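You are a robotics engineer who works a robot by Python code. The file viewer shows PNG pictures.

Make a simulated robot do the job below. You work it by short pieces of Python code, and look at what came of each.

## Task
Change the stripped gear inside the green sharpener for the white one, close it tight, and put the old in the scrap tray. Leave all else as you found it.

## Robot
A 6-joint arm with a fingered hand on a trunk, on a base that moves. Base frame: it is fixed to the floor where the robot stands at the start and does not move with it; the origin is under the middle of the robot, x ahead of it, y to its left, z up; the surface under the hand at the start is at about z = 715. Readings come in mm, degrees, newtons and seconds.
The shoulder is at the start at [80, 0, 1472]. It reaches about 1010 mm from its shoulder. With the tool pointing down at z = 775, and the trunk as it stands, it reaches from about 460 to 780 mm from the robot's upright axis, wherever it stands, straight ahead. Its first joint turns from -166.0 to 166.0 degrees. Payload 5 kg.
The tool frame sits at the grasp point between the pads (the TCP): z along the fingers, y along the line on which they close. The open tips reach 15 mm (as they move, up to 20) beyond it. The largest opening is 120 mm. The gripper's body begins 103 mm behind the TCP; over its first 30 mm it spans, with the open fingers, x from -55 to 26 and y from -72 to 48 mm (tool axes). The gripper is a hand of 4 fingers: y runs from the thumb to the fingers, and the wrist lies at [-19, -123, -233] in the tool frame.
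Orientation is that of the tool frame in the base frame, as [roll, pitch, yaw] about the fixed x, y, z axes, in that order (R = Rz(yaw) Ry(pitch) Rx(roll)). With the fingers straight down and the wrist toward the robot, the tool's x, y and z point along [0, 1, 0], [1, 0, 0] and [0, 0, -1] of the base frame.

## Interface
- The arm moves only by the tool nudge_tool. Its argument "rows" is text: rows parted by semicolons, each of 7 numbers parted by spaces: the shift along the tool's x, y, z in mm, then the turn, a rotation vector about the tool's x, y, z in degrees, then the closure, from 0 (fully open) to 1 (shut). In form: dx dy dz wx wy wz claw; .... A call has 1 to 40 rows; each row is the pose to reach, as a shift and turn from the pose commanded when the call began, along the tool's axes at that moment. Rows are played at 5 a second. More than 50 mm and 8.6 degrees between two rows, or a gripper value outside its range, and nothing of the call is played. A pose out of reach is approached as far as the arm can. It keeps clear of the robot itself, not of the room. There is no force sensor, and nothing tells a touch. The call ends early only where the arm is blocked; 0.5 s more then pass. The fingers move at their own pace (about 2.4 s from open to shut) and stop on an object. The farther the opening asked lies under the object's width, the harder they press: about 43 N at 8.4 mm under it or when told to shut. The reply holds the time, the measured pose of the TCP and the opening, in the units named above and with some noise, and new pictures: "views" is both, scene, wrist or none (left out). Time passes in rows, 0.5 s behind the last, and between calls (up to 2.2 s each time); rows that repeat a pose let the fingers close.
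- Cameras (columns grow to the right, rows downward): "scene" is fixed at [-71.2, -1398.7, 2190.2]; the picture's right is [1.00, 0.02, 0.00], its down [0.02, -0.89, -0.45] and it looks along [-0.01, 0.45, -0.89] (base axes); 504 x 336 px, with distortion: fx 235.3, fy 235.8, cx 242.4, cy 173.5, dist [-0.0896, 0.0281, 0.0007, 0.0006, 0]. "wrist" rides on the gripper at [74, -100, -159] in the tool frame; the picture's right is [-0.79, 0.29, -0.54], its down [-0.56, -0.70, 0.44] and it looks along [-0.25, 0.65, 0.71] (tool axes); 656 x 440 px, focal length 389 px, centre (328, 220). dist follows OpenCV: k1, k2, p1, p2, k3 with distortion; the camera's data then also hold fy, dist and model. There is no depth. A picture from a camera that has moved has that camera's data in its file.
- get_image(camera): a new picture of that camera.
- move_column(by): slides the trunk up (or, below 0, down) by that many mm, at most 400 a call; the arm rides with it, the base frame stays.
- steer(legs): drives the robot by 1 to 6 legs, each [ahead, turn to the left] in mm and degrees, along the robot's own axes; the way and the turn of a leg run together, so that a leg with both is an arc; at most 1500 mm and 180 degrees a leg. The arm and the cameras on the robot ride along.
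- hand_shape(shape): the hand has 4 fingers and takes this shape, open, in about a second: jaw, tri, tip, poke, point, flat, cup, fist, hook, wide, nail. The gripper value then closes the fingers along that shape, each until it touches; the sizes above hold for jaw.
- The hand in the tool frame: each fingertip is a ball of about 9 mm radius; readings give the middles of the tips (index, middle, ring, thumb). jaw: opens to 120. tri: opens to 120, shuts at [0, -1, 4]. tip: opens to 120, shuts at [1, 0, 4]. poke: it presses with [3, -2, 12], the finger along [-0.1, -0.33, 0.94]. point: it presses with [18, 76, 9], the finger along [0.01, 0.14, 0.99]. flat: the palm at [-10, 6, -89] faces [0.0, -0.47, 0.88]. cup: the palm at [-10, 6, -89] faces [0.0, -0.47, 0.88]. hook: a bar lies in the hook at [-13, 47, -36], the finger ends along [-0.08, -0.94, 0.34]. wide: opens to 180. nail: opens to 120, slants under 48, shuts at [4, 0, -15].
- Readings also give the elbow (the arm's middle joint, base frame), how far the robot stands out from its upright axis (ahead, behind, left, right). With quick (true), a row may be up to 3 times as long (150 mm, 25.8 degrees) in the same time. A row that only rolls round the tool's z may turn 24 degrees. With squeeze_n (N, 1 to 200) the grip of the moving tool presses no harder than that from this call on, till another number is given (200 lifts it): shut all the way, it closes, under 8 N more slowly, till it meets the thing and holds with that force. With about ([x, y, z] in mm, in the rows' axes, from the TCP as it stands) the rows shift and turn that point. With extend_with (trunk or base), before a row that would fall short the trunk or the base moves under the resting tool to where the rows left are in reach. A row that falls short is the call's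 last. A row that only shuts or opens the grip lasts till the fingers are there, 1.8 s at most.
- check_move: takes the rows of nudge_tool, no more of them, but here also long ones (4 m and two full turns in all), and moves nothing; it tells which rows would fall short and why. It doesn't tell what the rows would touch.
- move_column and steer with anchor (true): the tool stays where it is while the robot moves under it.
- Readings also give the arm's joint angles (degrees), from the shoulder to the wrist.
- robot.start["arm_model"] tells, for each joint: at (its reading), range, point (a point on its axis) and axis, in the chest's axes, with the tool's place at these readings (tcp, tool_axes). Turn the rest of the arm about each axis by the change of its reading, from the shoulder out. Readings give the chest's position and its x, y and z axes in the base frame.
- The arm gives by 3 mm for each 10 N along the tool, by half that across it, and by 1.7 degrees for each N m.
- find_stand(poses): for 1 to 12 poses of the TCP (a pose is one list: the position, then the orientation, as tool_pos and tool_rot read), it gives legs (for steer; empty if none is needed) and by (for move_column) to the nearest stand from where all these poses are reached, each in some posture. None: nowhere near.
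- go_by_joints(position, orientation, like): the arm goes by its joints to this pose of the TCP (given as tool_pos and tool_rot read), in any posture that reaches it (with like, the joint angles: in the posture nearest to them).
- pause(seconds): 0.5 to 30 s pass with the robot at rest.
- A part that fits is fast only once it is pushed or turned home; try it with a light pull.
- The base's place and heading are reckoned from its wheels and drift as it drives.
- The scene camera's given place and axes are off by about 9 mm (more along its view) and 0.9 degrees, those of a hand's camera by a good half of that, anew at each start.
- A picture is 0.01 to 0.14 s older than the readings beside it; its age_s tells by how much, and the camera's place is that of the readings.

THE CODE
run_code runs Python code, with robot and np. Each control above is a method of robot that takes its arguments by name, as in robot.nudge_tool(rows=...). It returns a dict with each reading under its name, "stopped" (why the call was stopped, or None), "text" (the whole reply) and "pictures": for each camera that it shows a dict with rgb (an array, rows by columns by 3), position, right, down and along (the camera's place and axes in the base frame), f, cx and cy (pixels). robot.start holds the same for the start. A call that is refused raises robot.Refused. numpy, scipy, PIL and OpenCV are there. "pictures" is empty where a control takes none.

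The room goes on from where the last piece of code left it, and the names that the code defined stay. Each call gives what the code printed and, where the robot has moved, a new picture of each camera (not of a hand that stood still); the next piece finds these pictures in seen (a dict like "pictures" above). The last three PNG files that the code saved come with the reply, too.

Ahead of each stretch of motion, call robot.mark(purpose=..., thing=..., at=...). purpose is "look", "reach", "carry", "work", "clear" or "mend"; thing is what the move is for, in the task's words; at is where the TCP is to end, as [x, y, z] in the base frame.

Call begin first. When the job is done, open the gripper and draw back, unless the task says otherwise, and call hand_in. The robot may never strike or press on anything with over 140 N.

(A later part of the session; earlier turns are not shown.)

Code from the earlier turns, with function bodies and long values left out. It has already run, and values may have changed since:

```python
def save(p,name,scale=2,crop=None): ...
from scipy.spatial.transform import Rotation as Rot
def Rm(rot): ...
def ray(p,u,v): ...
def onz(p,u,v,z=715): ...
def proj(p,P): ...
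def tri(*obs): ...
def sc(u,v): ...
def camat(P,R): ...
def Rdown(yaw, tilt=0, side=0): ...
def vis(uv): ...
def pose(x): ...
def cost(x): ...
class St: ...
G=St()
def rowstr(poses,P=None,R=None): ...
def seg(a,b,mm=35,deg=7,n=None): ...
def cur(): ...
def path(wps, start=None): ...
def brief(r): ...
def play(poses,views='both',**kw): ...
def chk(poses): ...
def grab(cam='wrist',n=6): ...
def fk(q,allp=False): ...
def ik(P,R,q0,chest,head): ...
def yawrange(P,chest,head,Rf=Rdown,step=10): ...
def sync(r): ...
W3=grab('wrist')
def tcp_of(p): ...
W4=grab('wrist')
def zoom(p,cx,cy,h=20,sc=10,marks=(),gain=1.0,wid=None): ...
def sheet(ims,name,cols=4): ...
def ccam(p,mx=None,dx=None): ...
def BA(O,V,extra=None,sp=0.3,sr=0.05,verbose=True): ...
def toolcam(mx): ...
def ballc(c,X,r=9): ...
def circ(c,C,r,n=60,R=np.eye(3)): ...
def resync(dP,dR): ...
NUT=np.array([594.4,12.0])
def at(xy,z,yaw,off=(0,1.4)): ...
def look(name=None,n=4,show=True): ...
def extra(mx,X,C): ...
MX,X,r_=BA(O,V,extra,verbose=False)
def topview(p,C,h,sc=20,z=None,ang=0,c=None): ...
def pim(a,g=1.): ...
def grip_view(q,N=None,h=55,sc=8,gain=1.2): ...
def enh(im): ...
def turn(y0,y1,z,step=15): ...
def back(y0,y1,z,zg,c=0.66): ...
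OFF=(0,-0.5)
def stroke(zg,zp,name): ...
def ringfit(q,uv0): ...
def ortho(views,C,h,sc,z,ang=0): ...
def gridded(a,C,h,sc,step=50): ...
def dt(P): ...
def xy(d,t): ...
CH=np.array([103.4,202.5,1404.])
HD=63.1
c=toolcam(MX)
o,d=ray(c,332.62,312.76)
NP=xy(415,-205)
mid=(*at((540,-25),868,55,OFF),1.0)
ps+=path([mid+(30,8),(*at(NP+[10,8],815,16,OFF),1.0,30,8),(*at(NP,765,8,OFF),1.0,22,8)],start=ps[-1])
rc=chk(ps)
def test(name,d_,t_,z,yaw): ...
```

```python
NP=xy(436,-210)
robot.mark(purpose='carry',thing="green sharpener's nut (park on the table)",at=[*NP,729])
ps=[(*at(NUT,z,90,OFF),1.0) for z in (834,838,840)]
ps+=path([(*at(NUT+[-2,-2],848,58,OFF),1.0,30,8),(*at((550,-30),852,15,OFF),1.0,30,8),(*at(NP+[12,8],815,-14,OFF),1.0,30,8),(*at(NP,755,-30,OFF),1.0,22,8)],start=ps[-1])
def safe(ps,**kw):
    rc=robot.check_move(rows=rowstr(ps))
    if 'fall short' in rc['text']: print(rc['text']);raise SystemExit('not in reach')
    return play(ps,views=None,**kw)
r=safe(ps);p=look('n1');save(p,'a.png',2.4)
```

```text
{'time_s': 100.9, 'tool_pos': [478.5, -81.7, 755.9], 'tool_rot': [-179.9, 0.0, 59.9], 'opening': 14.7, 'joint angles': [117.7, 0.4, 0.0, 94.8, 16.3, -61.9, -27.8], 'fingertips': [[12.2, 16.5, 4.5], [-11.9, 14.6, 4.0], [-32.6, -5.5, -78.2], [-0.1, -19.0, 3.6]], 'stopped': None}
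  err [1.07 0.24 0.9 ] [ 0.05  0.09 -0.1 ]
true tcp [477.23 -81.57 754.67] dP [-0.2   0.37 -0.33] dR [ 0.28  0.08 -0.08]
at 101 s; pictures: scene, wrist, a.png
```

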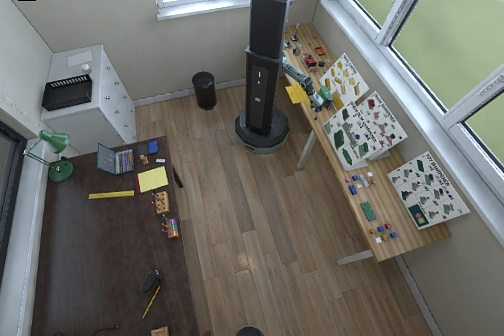

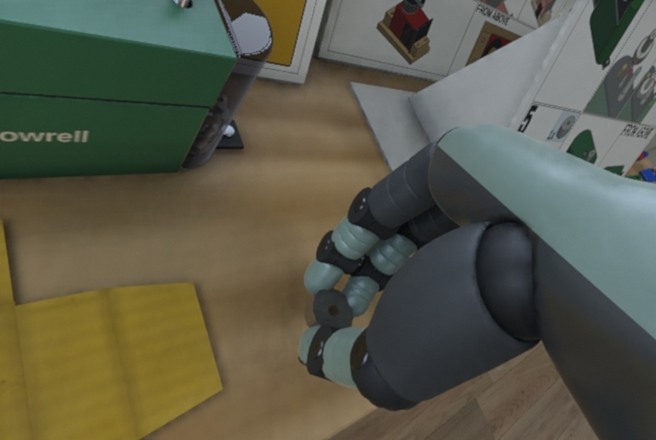

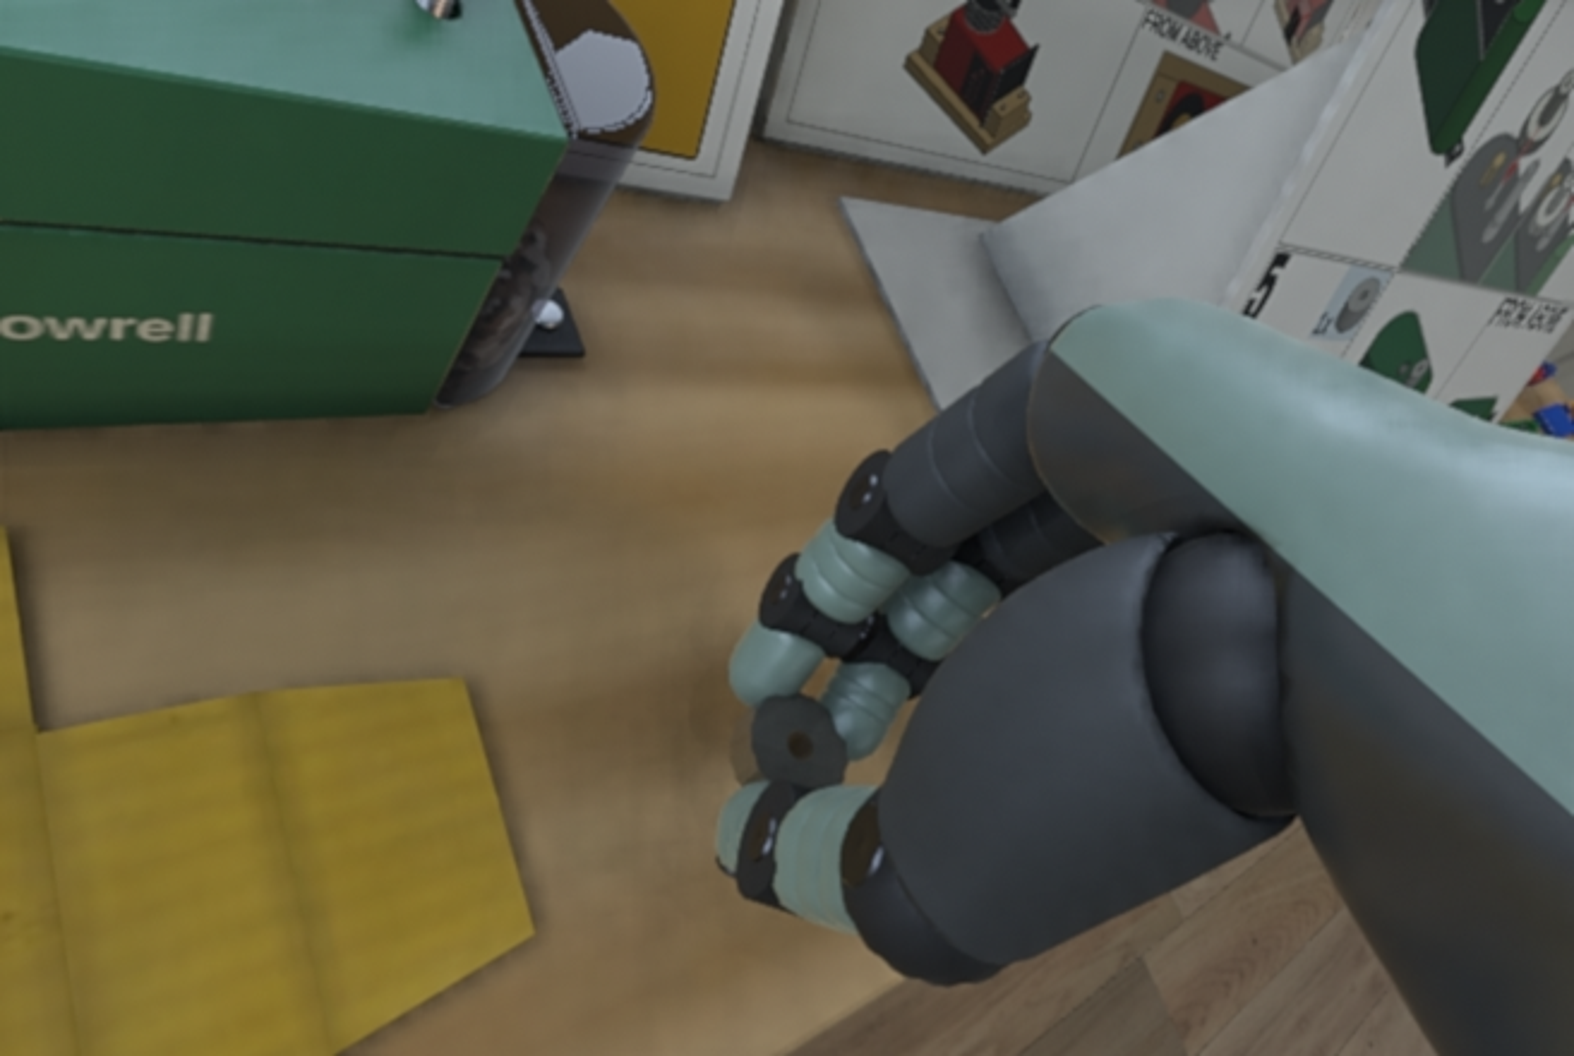

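```python
r=safe([(*at(NP,z,-30,OFF),1.0) for z in (744,736,731,728)]);p=look('n2')
sheet([grip_view(q) for q in (G.pics['n1'],p)],'a.png')
```

```text
{'time_s': 101.8, 'tool_pos': [477.0, -80.5, 729.8], 'tool_rot': [-179.7, 0.0, 60.1], 'opening': 15.3, 'joint angles': [117.6, 0.6, 0.0, 90.3, 17.0, -57.8, -29.3], 'fingertips': [[10.5, 14.7, 4.6], [-11.9, 14.6, 4.0], [-32.6, -5.5, -78.2], [-0.1, -19.0, 3.6]], 'stopped': None}
  err [-0.43  1.44  1.8 ] [0.15 0.26 0.1 ]
true tcp [475.91 -81.11 731.19] dP [-1.52  0.82  3.19] dR [0.18 0.07 0.1 ]
at 102 s; pictures: scene, wrist, a.png
```

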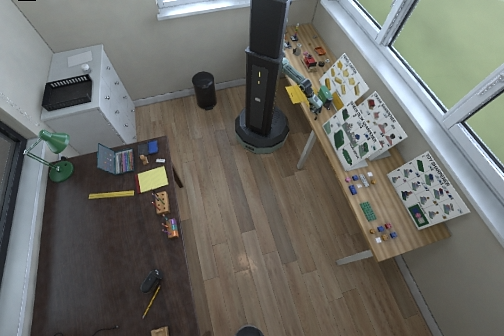

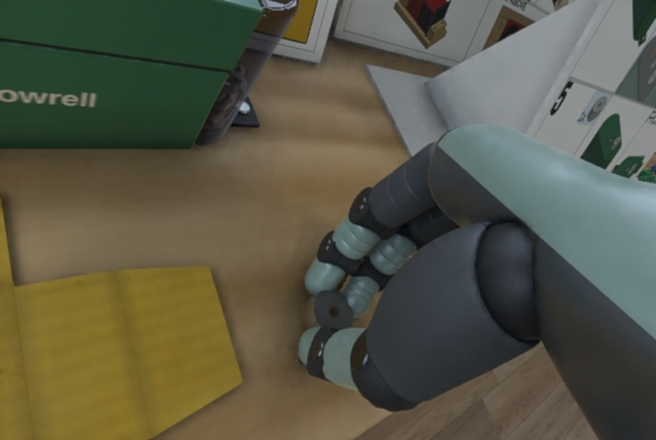

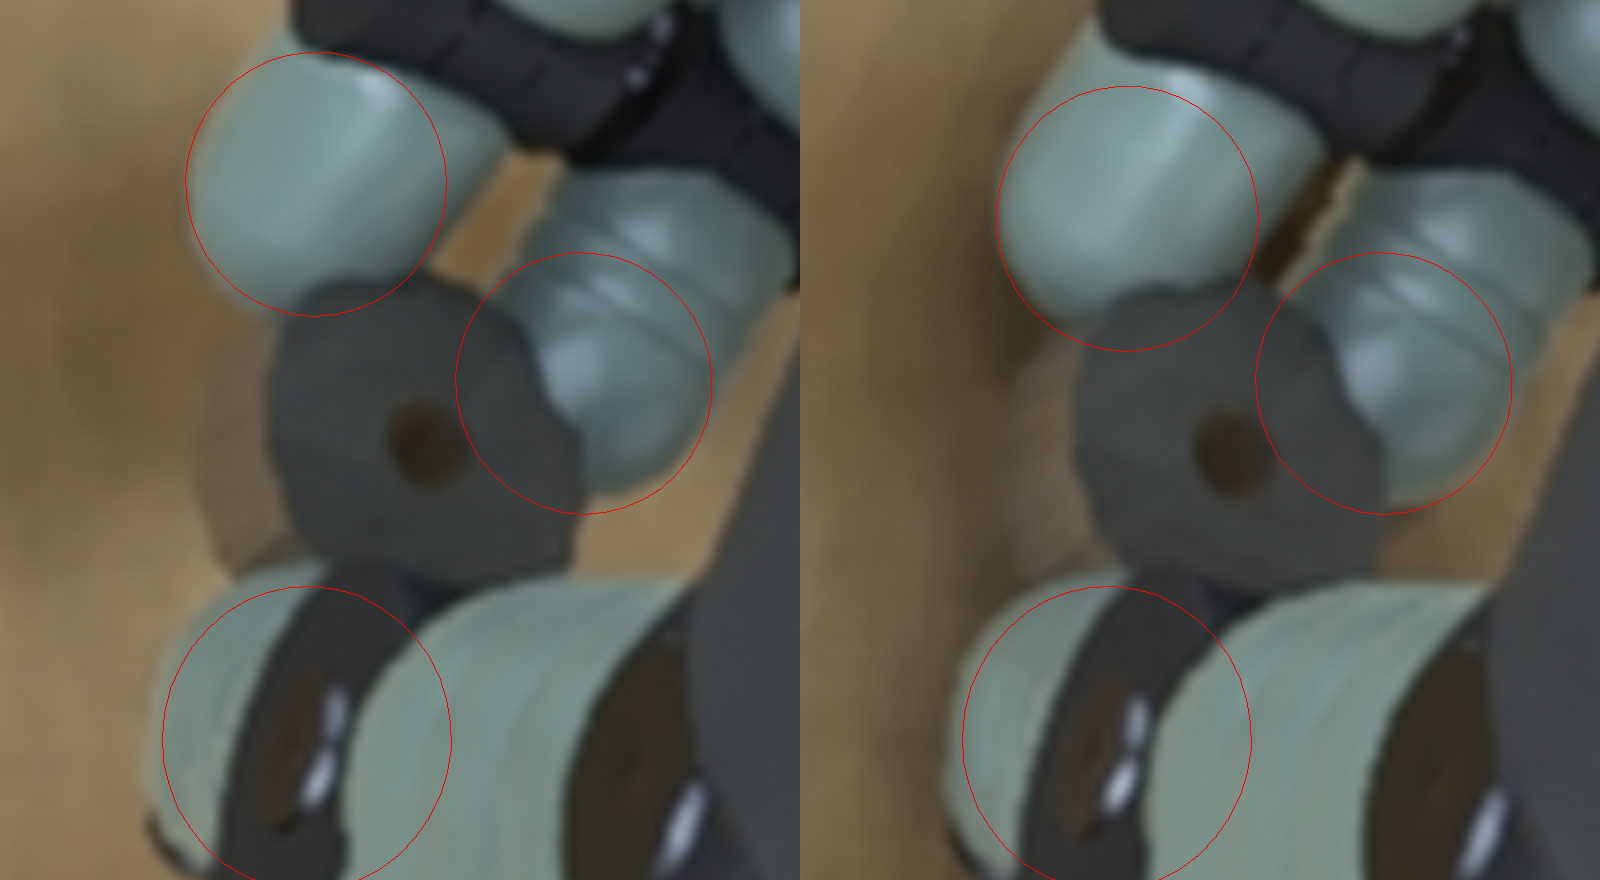

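```python
robot.mark(purpose='clear',thing="green sharpener's nut",at=[*NP,745])
r=safe([(*at(NP,729.5,-30,OFF),0.9),(*at(NP,729.5,-30,OFF),0.68),(*at(NP,738,-30,OFF),0.62),(*at(NP,752,-30,OFF),0.55)]);p=look('n3')
c=ccam(G.pics['n1'])
def online(c,uv,P):  # height at which the ray passes the vertical through P
    o,d=ray(c,*uv);t=np.dot(np.array(P[:2])-o[:2],d[:2])/np.dot(d[:2],d[:2]);return o+t*d
for uv in ((568,137),(502,258),(430,412)): print(online(c,np.array(uv)/2.4,X['c2']))
ims=[zoom(p,310,320,h=55,wid=50,sc=7)]
ims+=[pim(topview(q,[*xy(574.6,-90),809.3],80,4.8,ang=16),1.3) for q in (W4,W3)]
sheet(ims,'a.png',2);print(dt(X['nut']),dt(X['hole']),dt(X['c1']),dt(X['c2']))
```

```text
{'time_s': 104.1, 'tool_pos': [477.6, -82.1, 752.4], 'tool_rot': [-179.7, 0.1, 60.1], 'opening': 53.6, 'joint angles': [117.6, 0.3, 0.0, 94.3, 16.3, -61.4, -28.0], 'fingertips': [[10.8, 35.7, 4.3], [-13.0, 35.9, 5.0], [-33.6, -8.1, -65.5], [0.1, -37.0, 4.5]], 'stopped': None}
  err [ 0.17 -0.16  0.4 ] [0.06 0.31 0.1 ]
true tcp [477.13 -81.06 751.91] dP [-0.29  0.88 -0.09] dR [ 0.12  0.06 -0.01]
[571.9  -11.09 810.77]
[572.2  -10.22 776.7 ]
[571.92 -11.04 718.03]
[ 574.64 -152.31] [ 574.71 -115.18] [ 603.6  -168.68] [ 546.65 -168.35]
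at 104 s; pictures: scene, wrist, a.png
```

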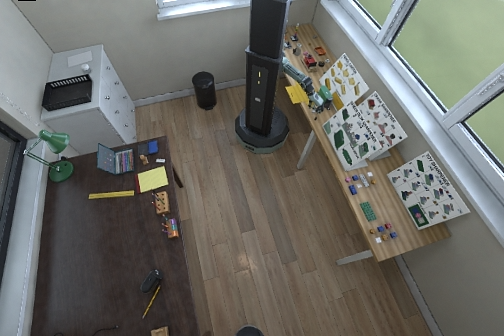

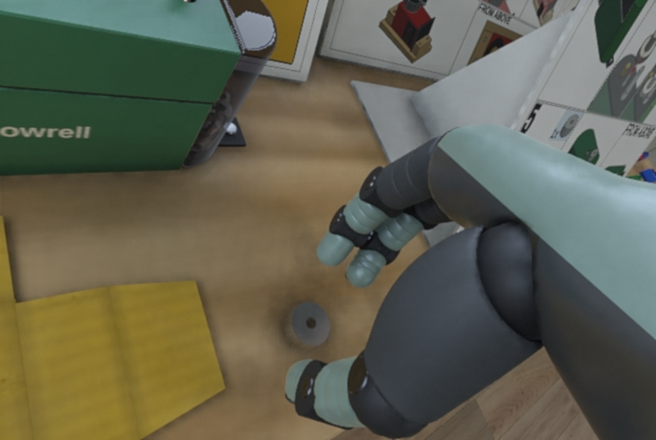

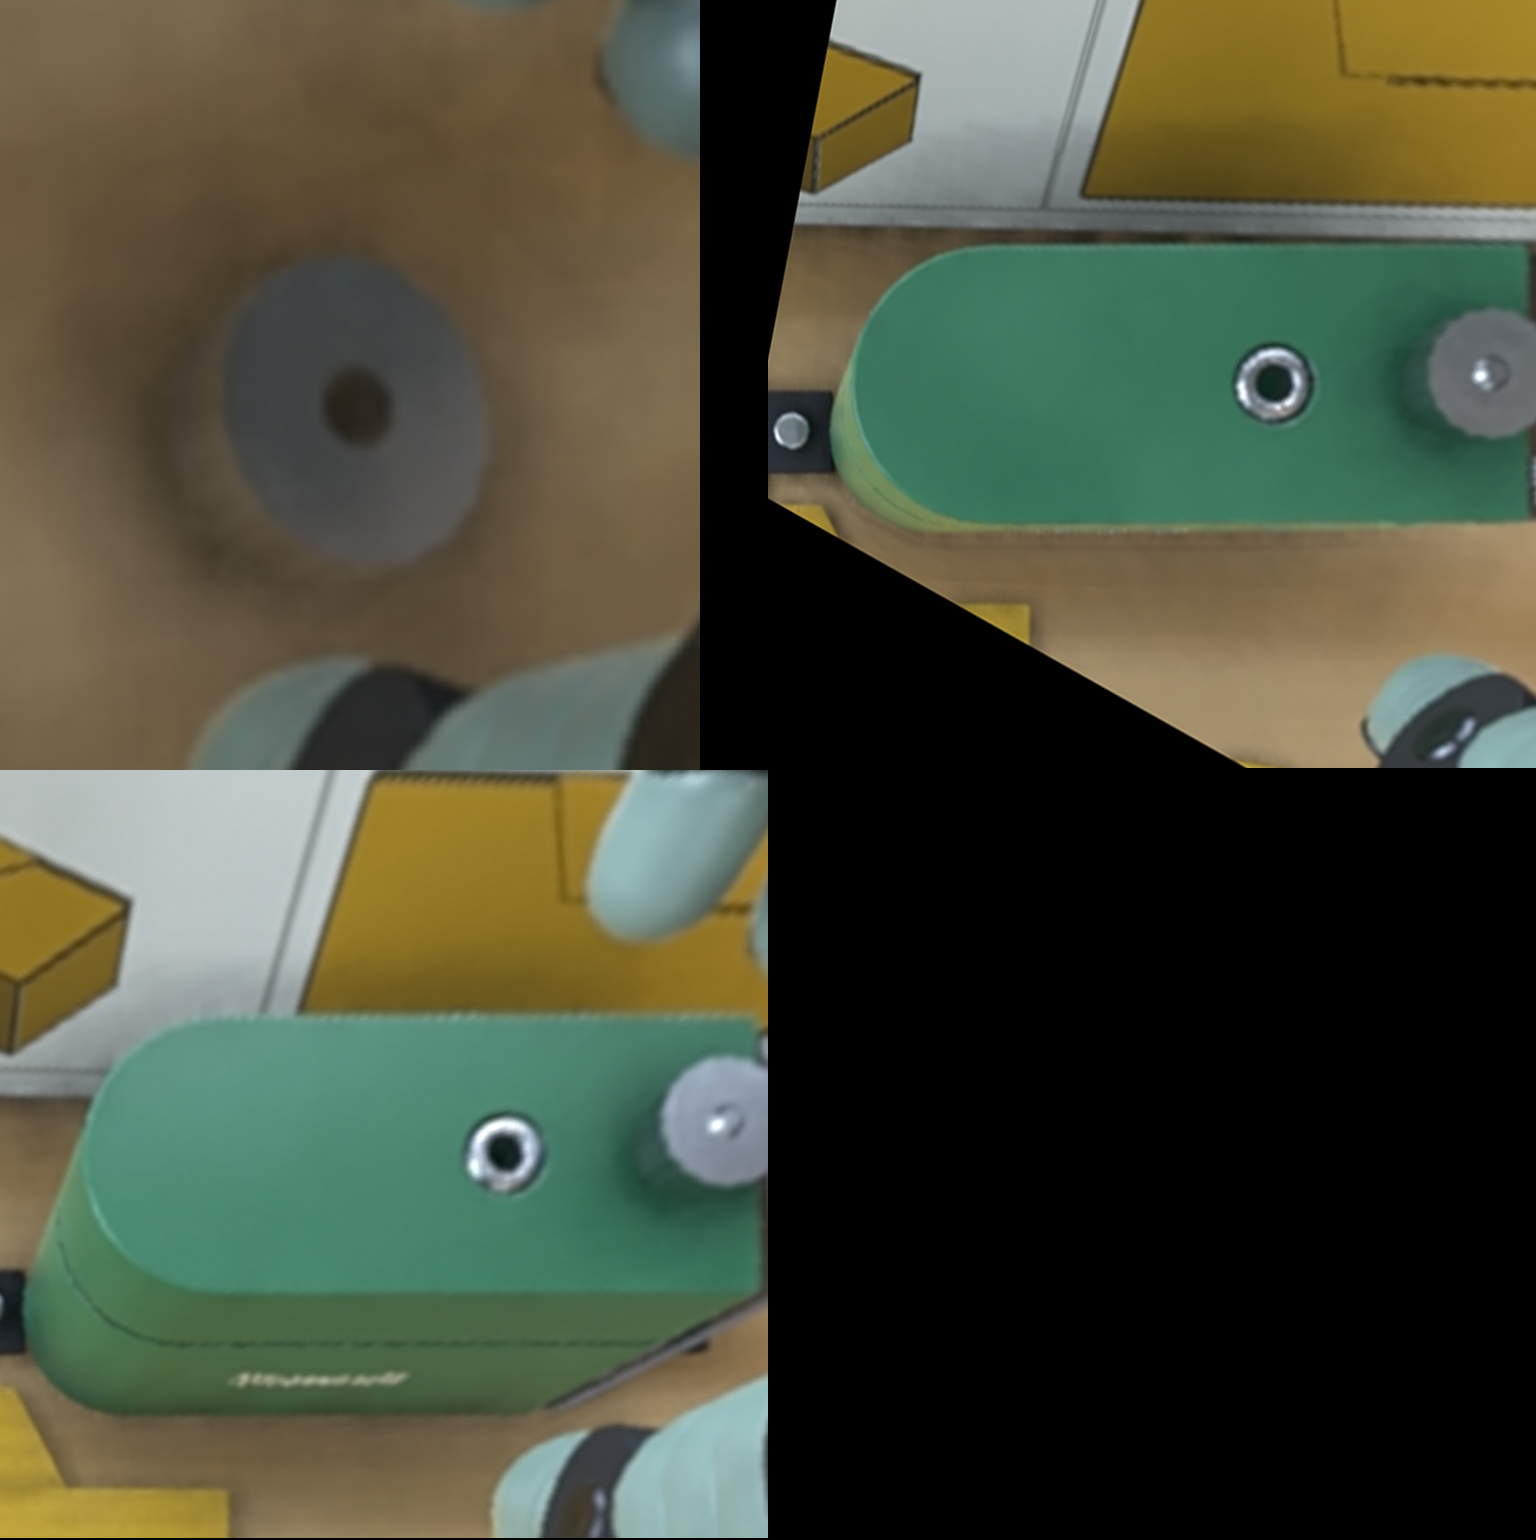

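```python
def smooth(wps,mm=35,deg=7.5,ease=True,start=None,last=8):
    # flowing path through waypoints (P,R,c): Chaikin-rounded corners, slowing toward the end
    pts=[cur() if start is None else start]+[(np.array(w[0],float),w[1],w[2]) for w in wps]
    R0_=pts[0][1]
    A=np.array([np.r_[p,Rot.from_matrix(r@R0_.T).as_rotvec(degrees=True),c] for p,r,c in pts])
    for _ in range(3):
        B=[A[0]]
        for i in range(len(A)-1):
            if i>0: B.append(.75*A[i]+.25*A[i+1])
            if i<len(A)-2: B.append(.25*A[i]+.75*A[i+1])
        A=np.array(B+[A[-1]])
    D=np.diff(A,axis=0);s_=np.r_[0,np.cumsum(np.maximum(np.linalg.norm(D[:,:3],axis=1)/mm,np.linalg.norm(D[:,3:6],axis=1)/deg)+1e-9)]
    L=s_[-1];e=[.25,.6] if ease and L>2.5 else []
    head=[.5] if ease and L>2.5 else []
    n=int(np.ceil(L-sum(e)-sum(head)));st=head+[(L-sum(e)-sum(head))/n]*n+e[::-1]
    out=[]
    for t in np.cumsum(st):
        v=np.array([np.interp(t,s_,A[:,k]) for k in range(7)])
        out.append((v[:3],Rot.from_rotvec(v[3:6],degrees=True).as_matrix()@R0_,float(np.clip(v[6],0,1))))
    return out
def T(d_,t_,z,yaw=16,c=None,off=(0,0)): return (*at(xy(d_,t_),z,yaw,off),G.c if c is None else c)
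print('nut parked at',onz(ccam(G.pics['n3']),260+357/7,265+406/7,727.5),NP)
robot.mark(purpose='reach',thing="green sharpener's cover",at=[*xy(574.7,-98),801])
ps=smooth([T(445,-200,825,-10,0.4),T(520,-135,865,12,0.33),T(574.7,-98,858,16,0.33),T(574.7,-98,828,16,0.33)])
r=safe(ps);p=look('c0');save(p,'a.png',2.4)
```

```text
nut parked at [477.7  -82.26 727.5 ] [476.99 -81.69]
{'time_s': 106.5, 'tool_pos': [581.2, 64.5, 828.1], 'tool_rot': [-179.8, -0.4, 105.9], 'opening': 79.2, 'joint angles': [101.8, 6.6, 0.0, 99.6, 29.6, -83.8, -51.6], 'fingertips': [[10.6, 48.8, 4.5], [-11.6, 48.7, 4.6], [-33.6, -8.1, -65.5], [-0.2, -49.3, 4.0]], 'stopped': None}
  err [1.75 0.29 0.1 ] [ 0.33  0.3  -0.1 ]
true tcp [580.1   64.54 826.53] dP [ 0.65  0.34 -1.47] dR [ 0.52  0.29 -0.17]
at 106 s; pictures: scene, wrist, a.png
```

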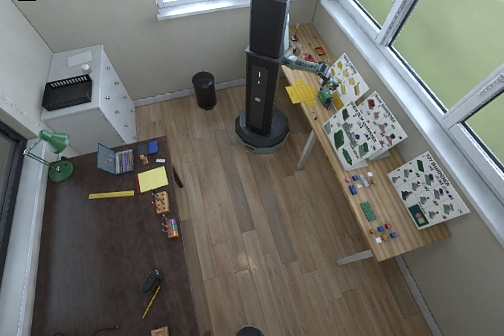

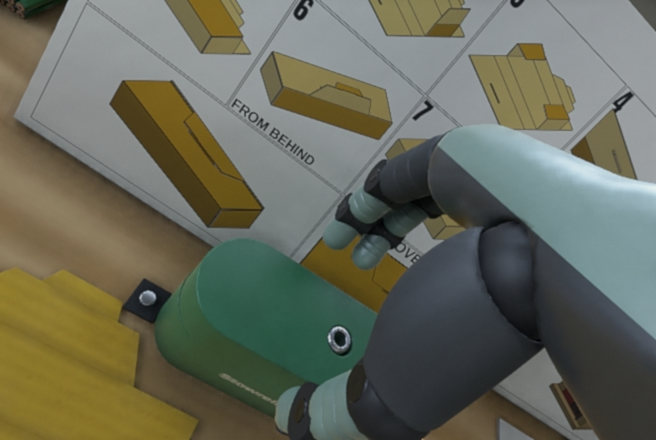

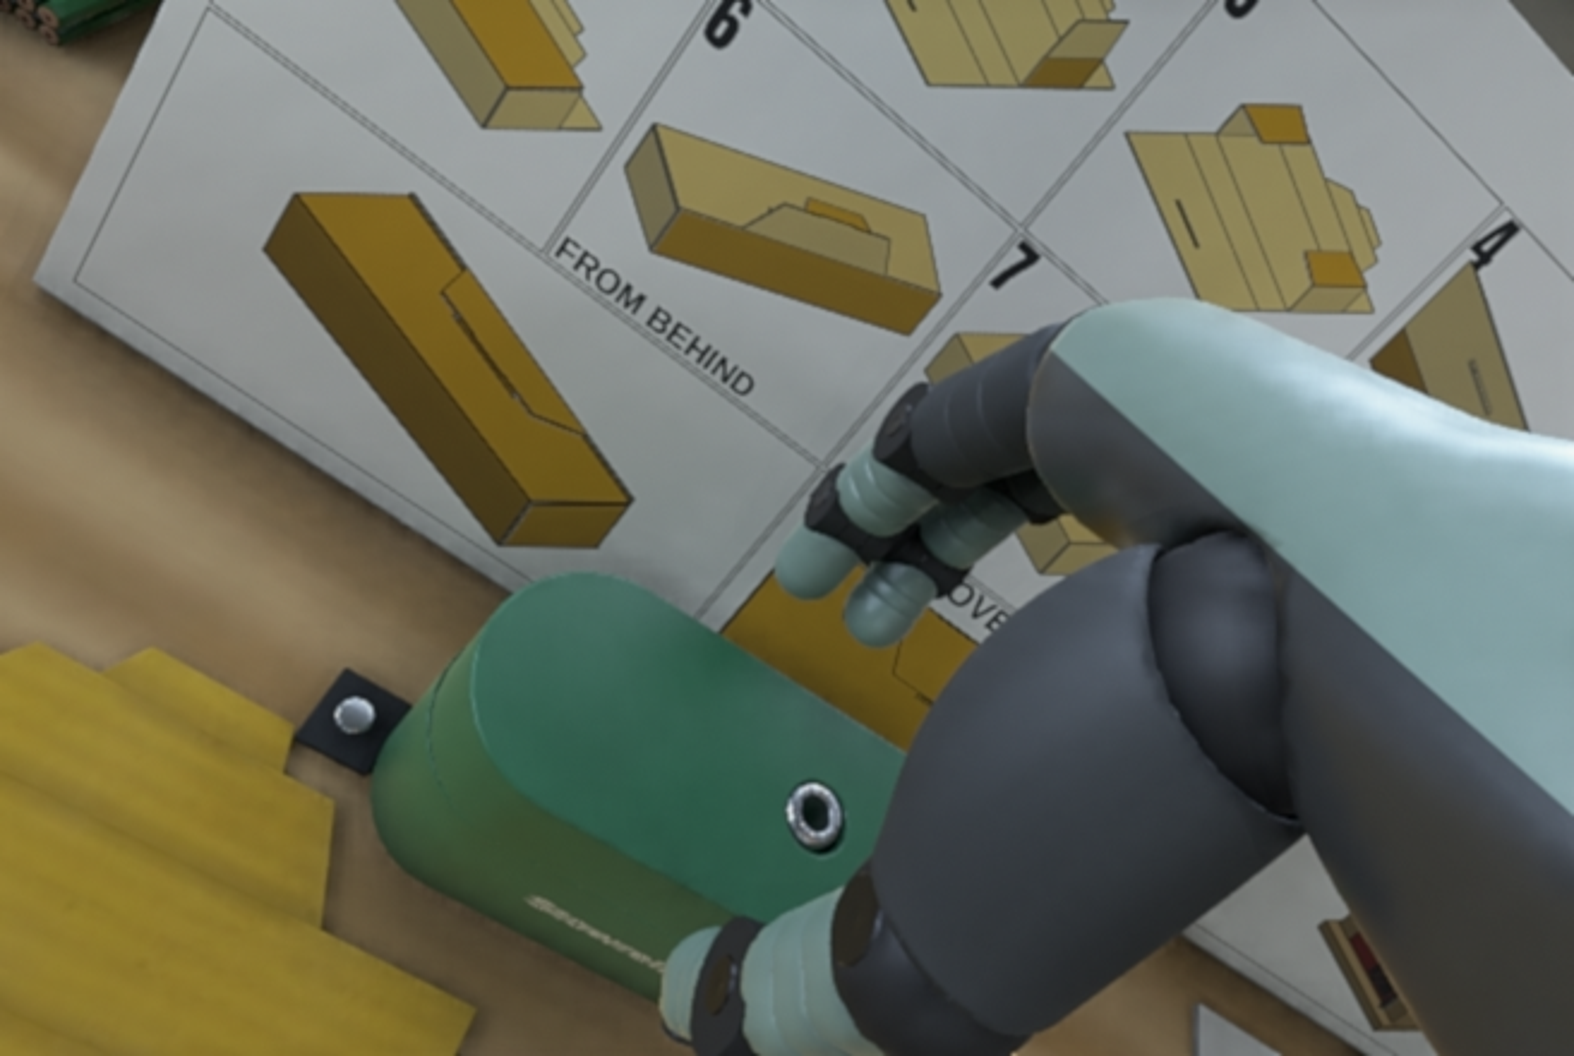

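```python
CO=(0,-1.0)
ps=[T(574.7,-98,z,16,c,CO) for z,c in ((816,0.35),(806,0.37),(801,0.40),(801,1.0),(801,1.0),(801,1.0))]
r=safe(ps,squeeze_n=14);p=look('c1');save(p,'a.png',2.4)
```

```text
{'time_s': 109.1, 'tool_pos': [582.8, 65.3, 800.3], 'tool_rot': [-179.9, -0.4, 105.9], 'opening': 51.9, 'joint angles': [101.7, 6.1, 0.0, 95.6, 29.9, -79.8, -53.7], 'fingertips': [[11.0, 32.7, 4.6], [-11.3, 32.7, 4.2], [-33.5, -7.2, -71.1], [-0.5, -39.0, 4.2]], 'stopped': None}
  err [ 2.39  0.82 -0.7 ] [ 0.36  0.21 -0.1 ]
true tcp [582.17  63.64 801.45] dP [ 1.76 -0.84  0.45] dR [ 0.47  0.14 -0.2 ]
at 109 s; pictures: scene, wrist, a.png
```

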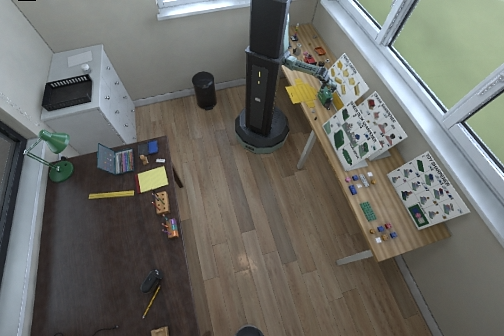

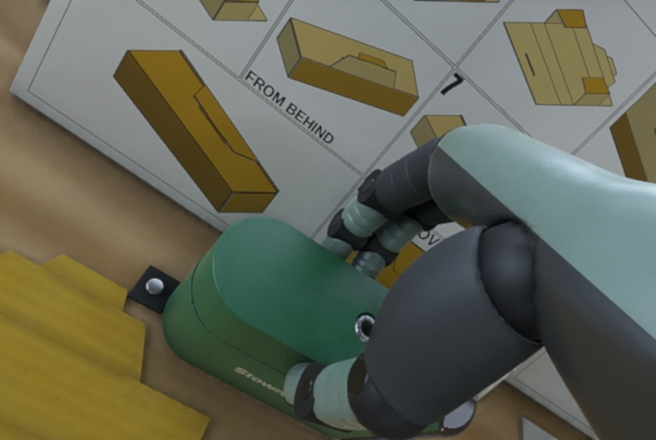

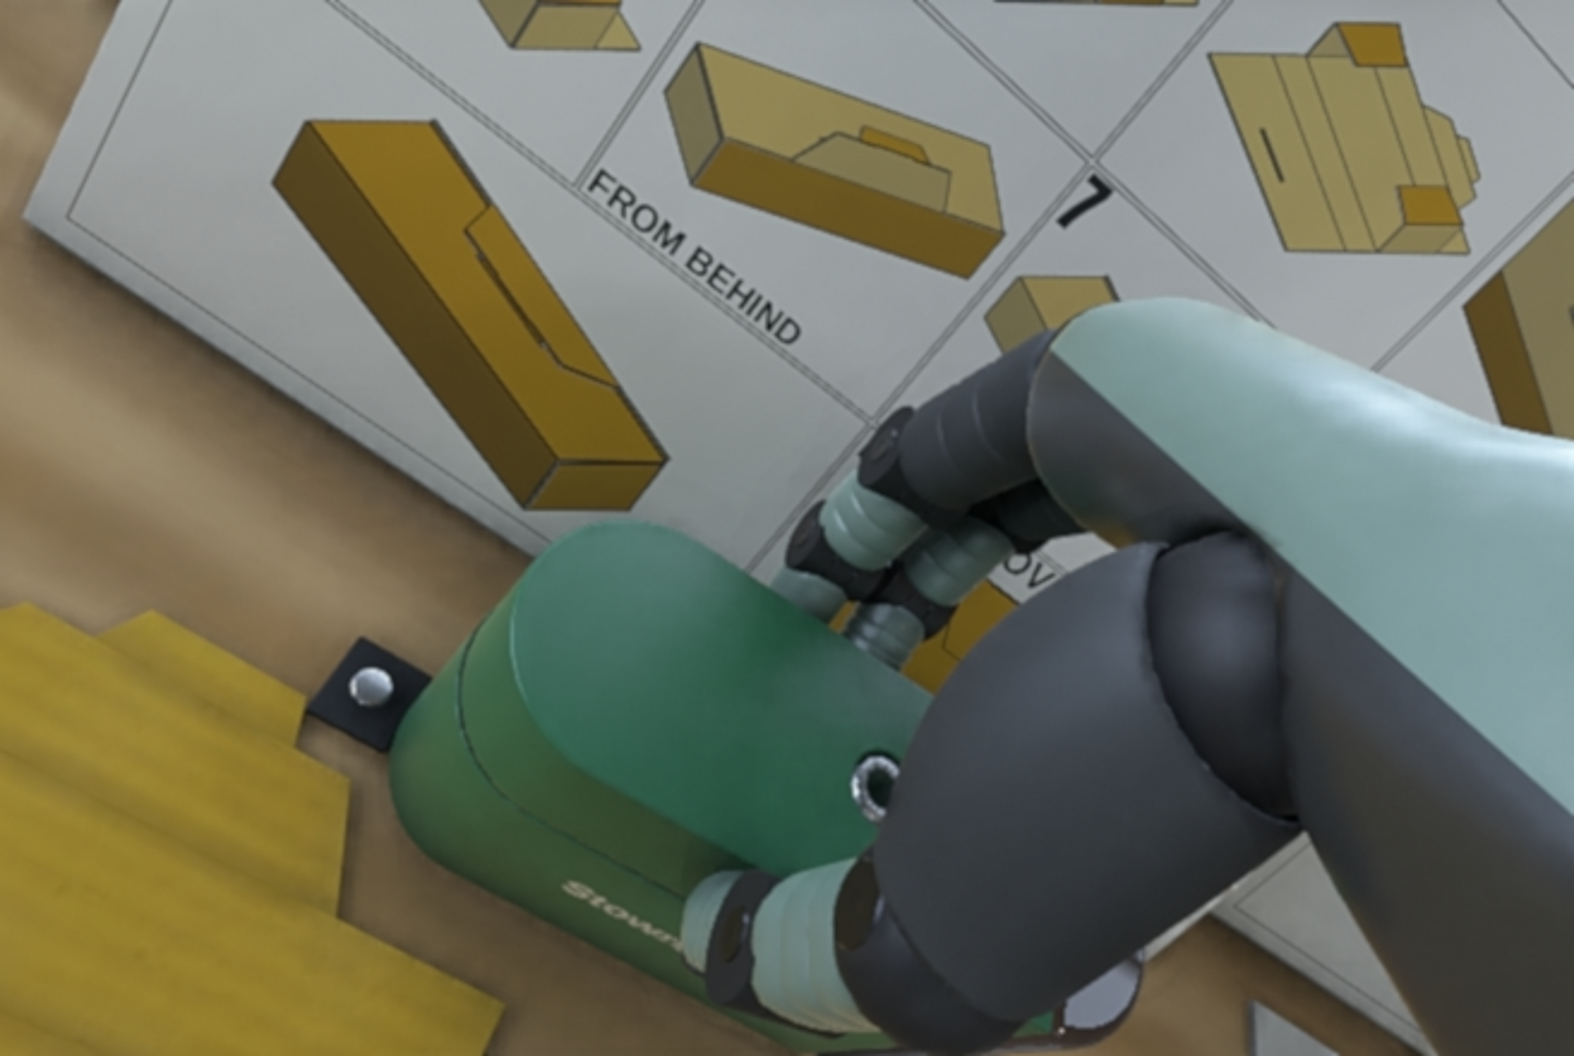

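```python
robot.mark(purpose='carry',thing="green sharpener's cover (lift off and park)",at=[*xy(505,-258),742])
CO=(0,-2.5)
ps=[T(574.7,-98,z,16,1.0,CO) for z in (803,808,815,824)]
r=safe(ps);p=look('c2');save(p,'a.png',2.4)
```

```text
{'time_s': 110.2, 'tool_pos': [582.7, 65.1, 824.1], 'tool_rot': [-179.9, -0.3, 105.8], 'opening': 51.1, 'joint angles': [101.6, 6.5, 0.0, 99.0, 29.6, -83.0, -51.7], 'fingertips': [[11.6, 33.0, 4.6], [-11.4, 32.5, 5.0], [-33.4, -5.8, -77.2], [0.9, -39.4, 3.0]], 'stopped': None}
  err [0.85 0.21 0.1 ] [ 0.26  0.18 -0.2 ]
true tcp [581.32  64.65 824.21] dP [-0.54 -0.24  0.21] dR [ 0.37  0.11 -0.15]
at 110 s; pictures: scene, wrist, a.png
```

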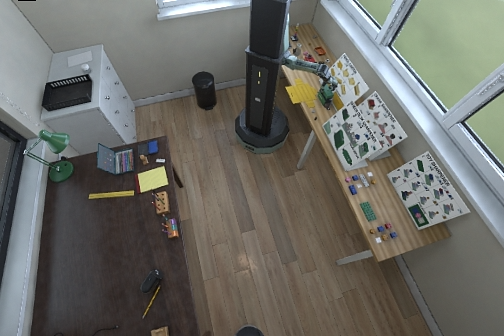

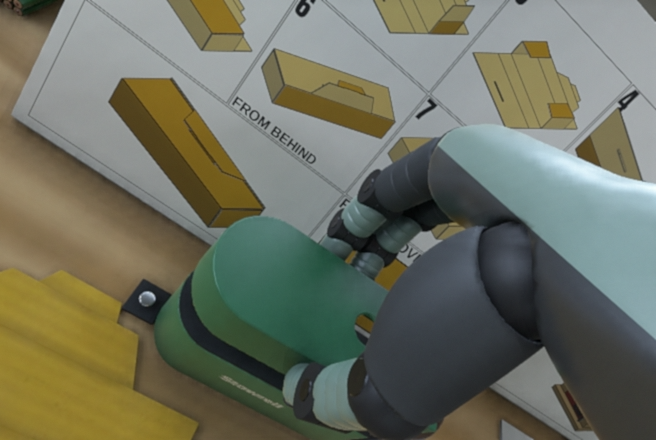

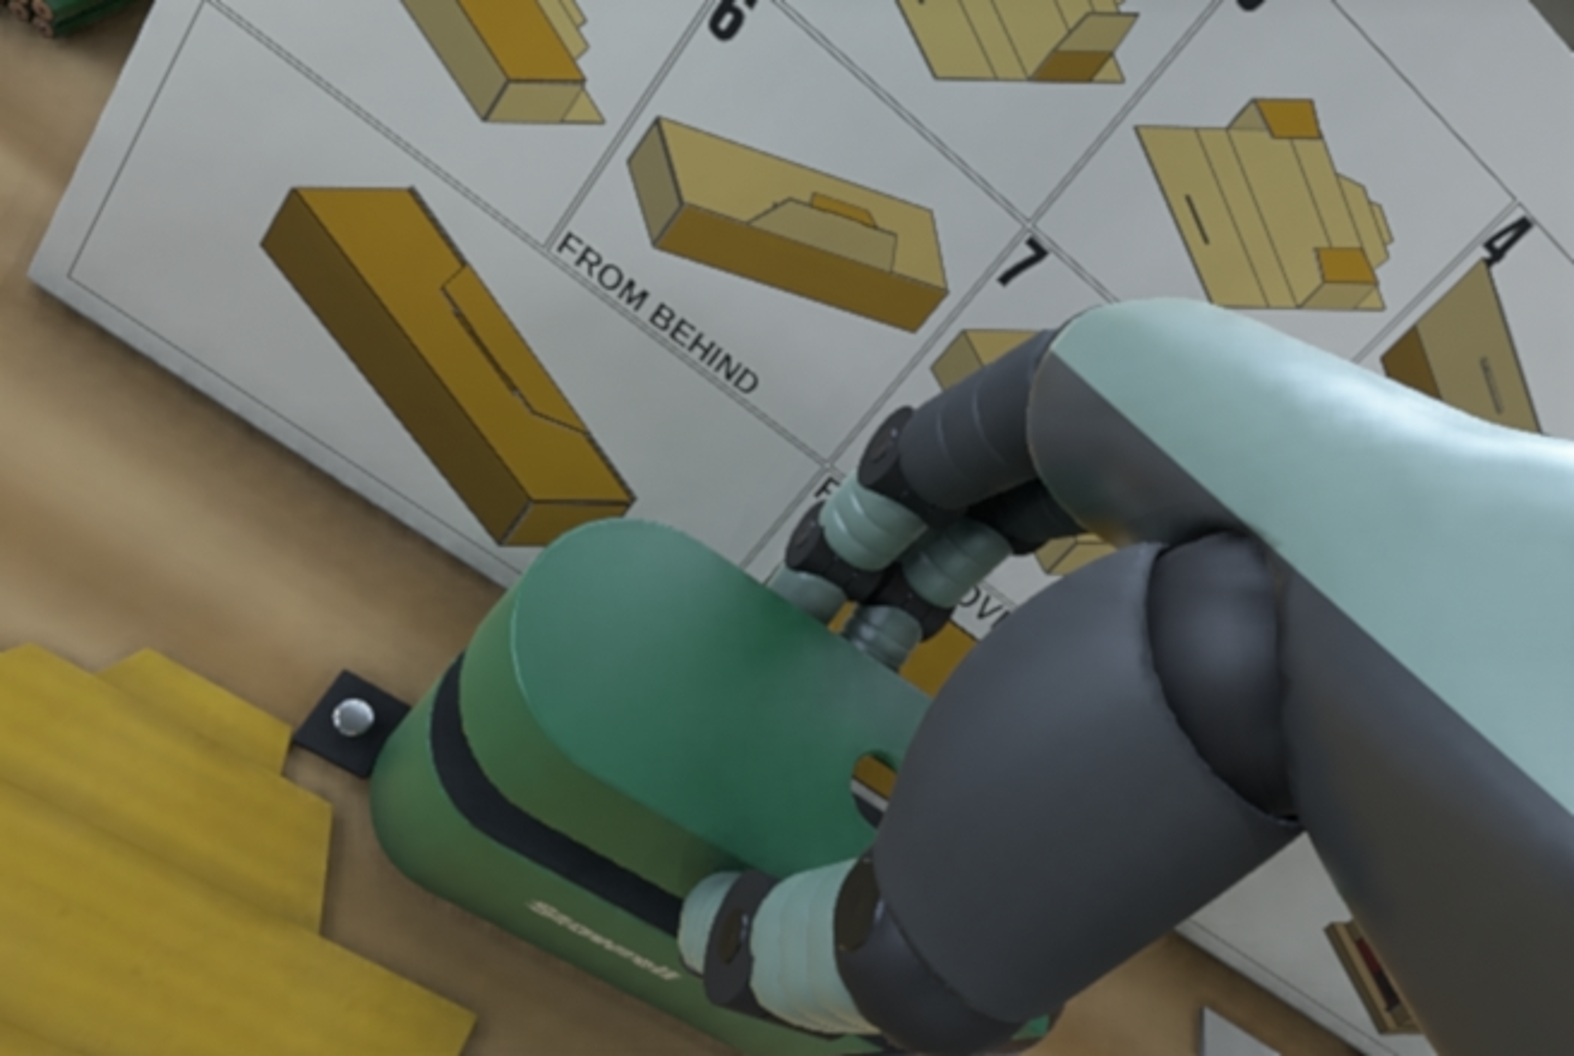

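```python
ps=smooth([T(574.7,-98,848,16,1.0,CO),T(574.7,-98,868,16,1.0,CO),T(545,-140,874,16,1.0,CO),T(510,-195,868,16,1.0,CO)],mm=20)
print([ (dt(q[0]).round(),round(q[0][2])) for q in ps])
r=safe(ps);p=look('c3',8);save(p,'a.png',2.4)
```

```text
[(array([577., -98.]), 834), (array([577., -98.]), 852), (array([ 573., -105.]), 867), (array([ 562., -119.]), 871), (array([ 552., -134.]), 872), (array([ 541., -150.]), 872), (array([ 531., -165.]), 871), (array([ 522., -181.]), 870), (array([ 515., -191.]), 868), (array([ 512., -195.]), 868)]
{'time_s': 112.5, 'tool_pos': [546.7, -45.5, 868.4], 'tool_rot': [180.0, -0.5, 105.7], 'opening': 51.1, 'joint angles': [114.8, 15.3, 0.0, 94.8, 34.0, -93.6, -60.1], 'fingertips': [[11.6, 33.0, 4.6], [-11.4, 32.5, 5.0], [-33.4, -5.8, -77.2], [0.9, -39.4, 3.0]], 'stopped': None}
  err [0.3  0.68 0.4 ] [ 0.48  0.14 -0.3 ]
true tcp [547.19 -47.18 867.47] dP [ 0.8  -1.   -0.53] dR [ 0.52  0.12 -0.13]
at 113 s; pictures: scene, wrist, a.png
```

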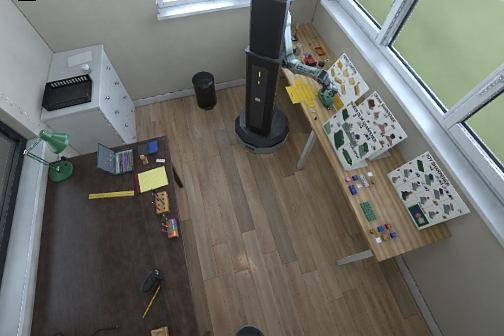

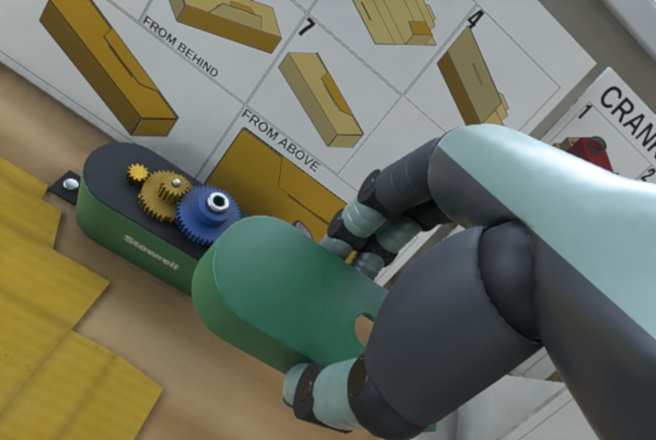

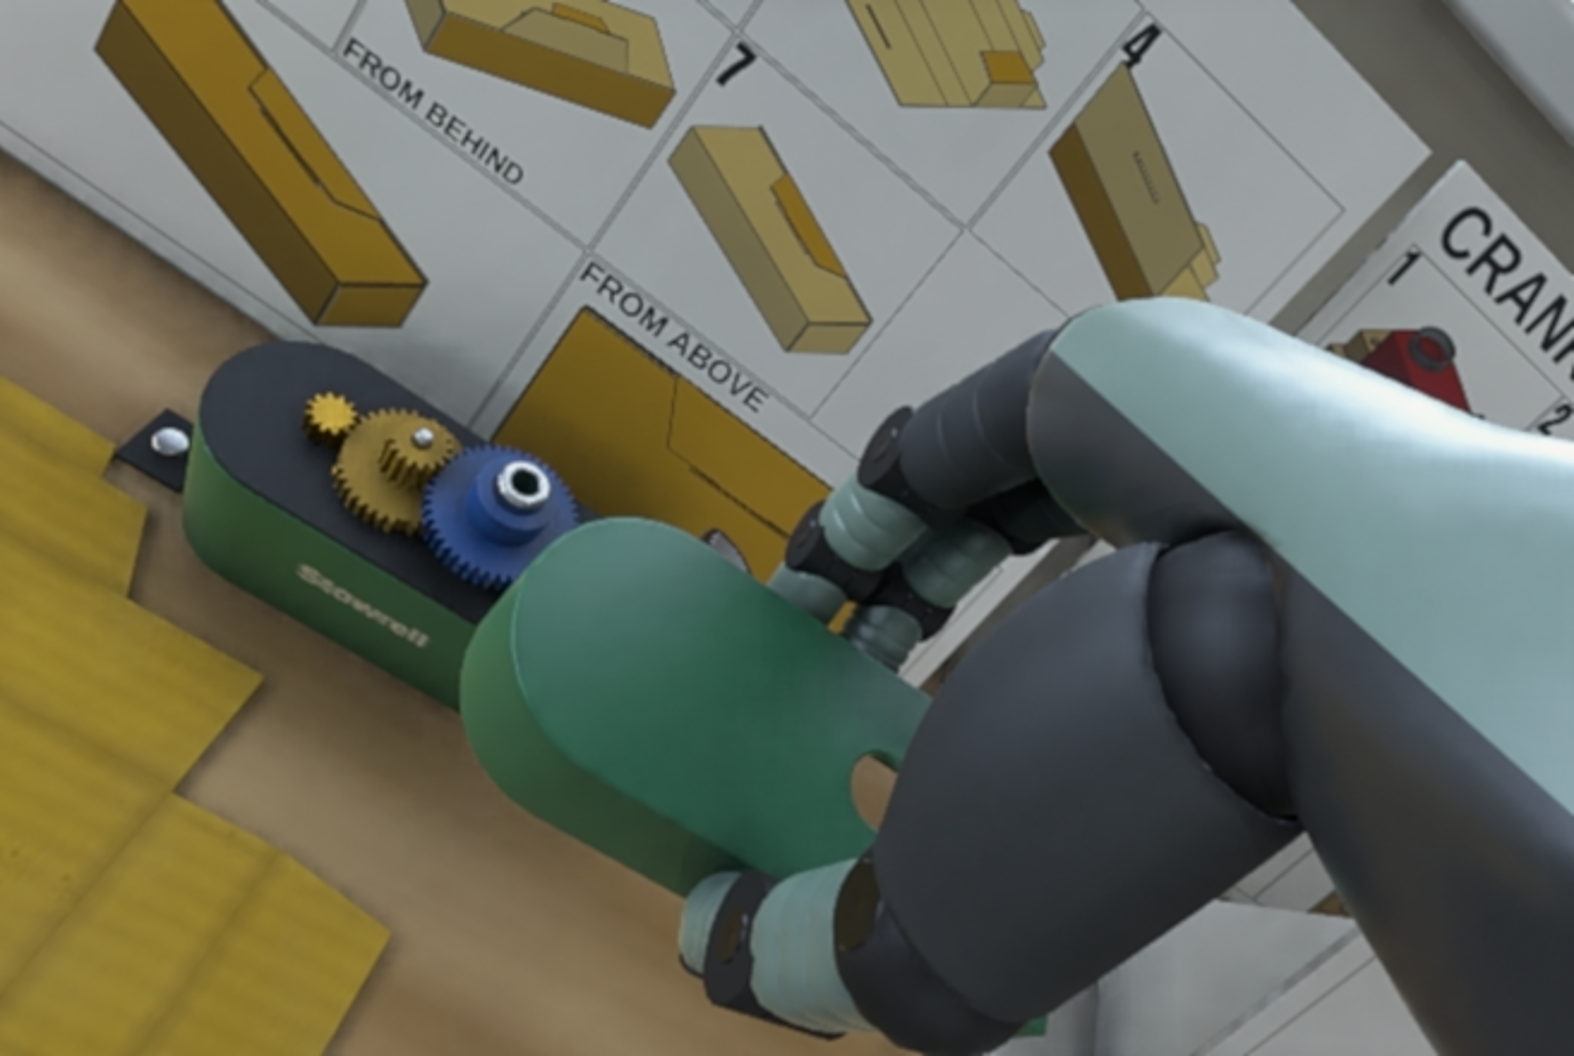

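```python
ps=smooth([T(505,-256,850,16,1.0,CO),T(505,-256,790,16,1.0,CO),T(505,-256,750,16,1.0,CO)],mm=25)+[T(505,-256,z,16,1.0,CO) for z in (744,740)]
print([ (dt(q[0]).round().tolist(),round(q[0][2])) for q in ps])
r=safe(ps);p=look('c4',8);save(p,'a.png',2.4)
zoom(G.pics['c3'],180,200,h=55,wid=75,sc=10,gain=1.3).save('b.png')
```

```text
[([512.0, -207.0], 864), ([510.0, -230.0], 857), ([508.0, -250.0], 843), ([507.0, -256.0], 820), ([507.0, -256.0], 796), ([507.0, -256.0], 771), ([507.0, -256.0], 756), ([507.0, -256.0], 750), ([507.0, -256.0], 744), ([507.0, -256.0], 740)]
{'time_s': 114.9, 'tool_pos': [559.4, -106.6, 739.5], 'tool_rot': [-179.7, -0.4, 105.9], 'opening': 51.1, 'joint angles': [117.7, 23.4, 0.0, 61.0, 36.0, -74.2, -77.3], 'fingertips': [[11.6, 33.0, 4.6], [-11.4, 32.5, 5.0], [-33.4, -5.8, -77.2], [-0.1, -39.1, 3.1]], 'stopped': None}
  err [ 1.  -0.4 -0.5] [ 0.3  0.4 -0.1]
true tcp [ 557.28 -105.63  740.4 ] dP [-1.13  0.57  0.4 ] dR [ 0.38  0.25 -0.05]
at 115 s; pictures: scene, wrist, a.png, b.png
```

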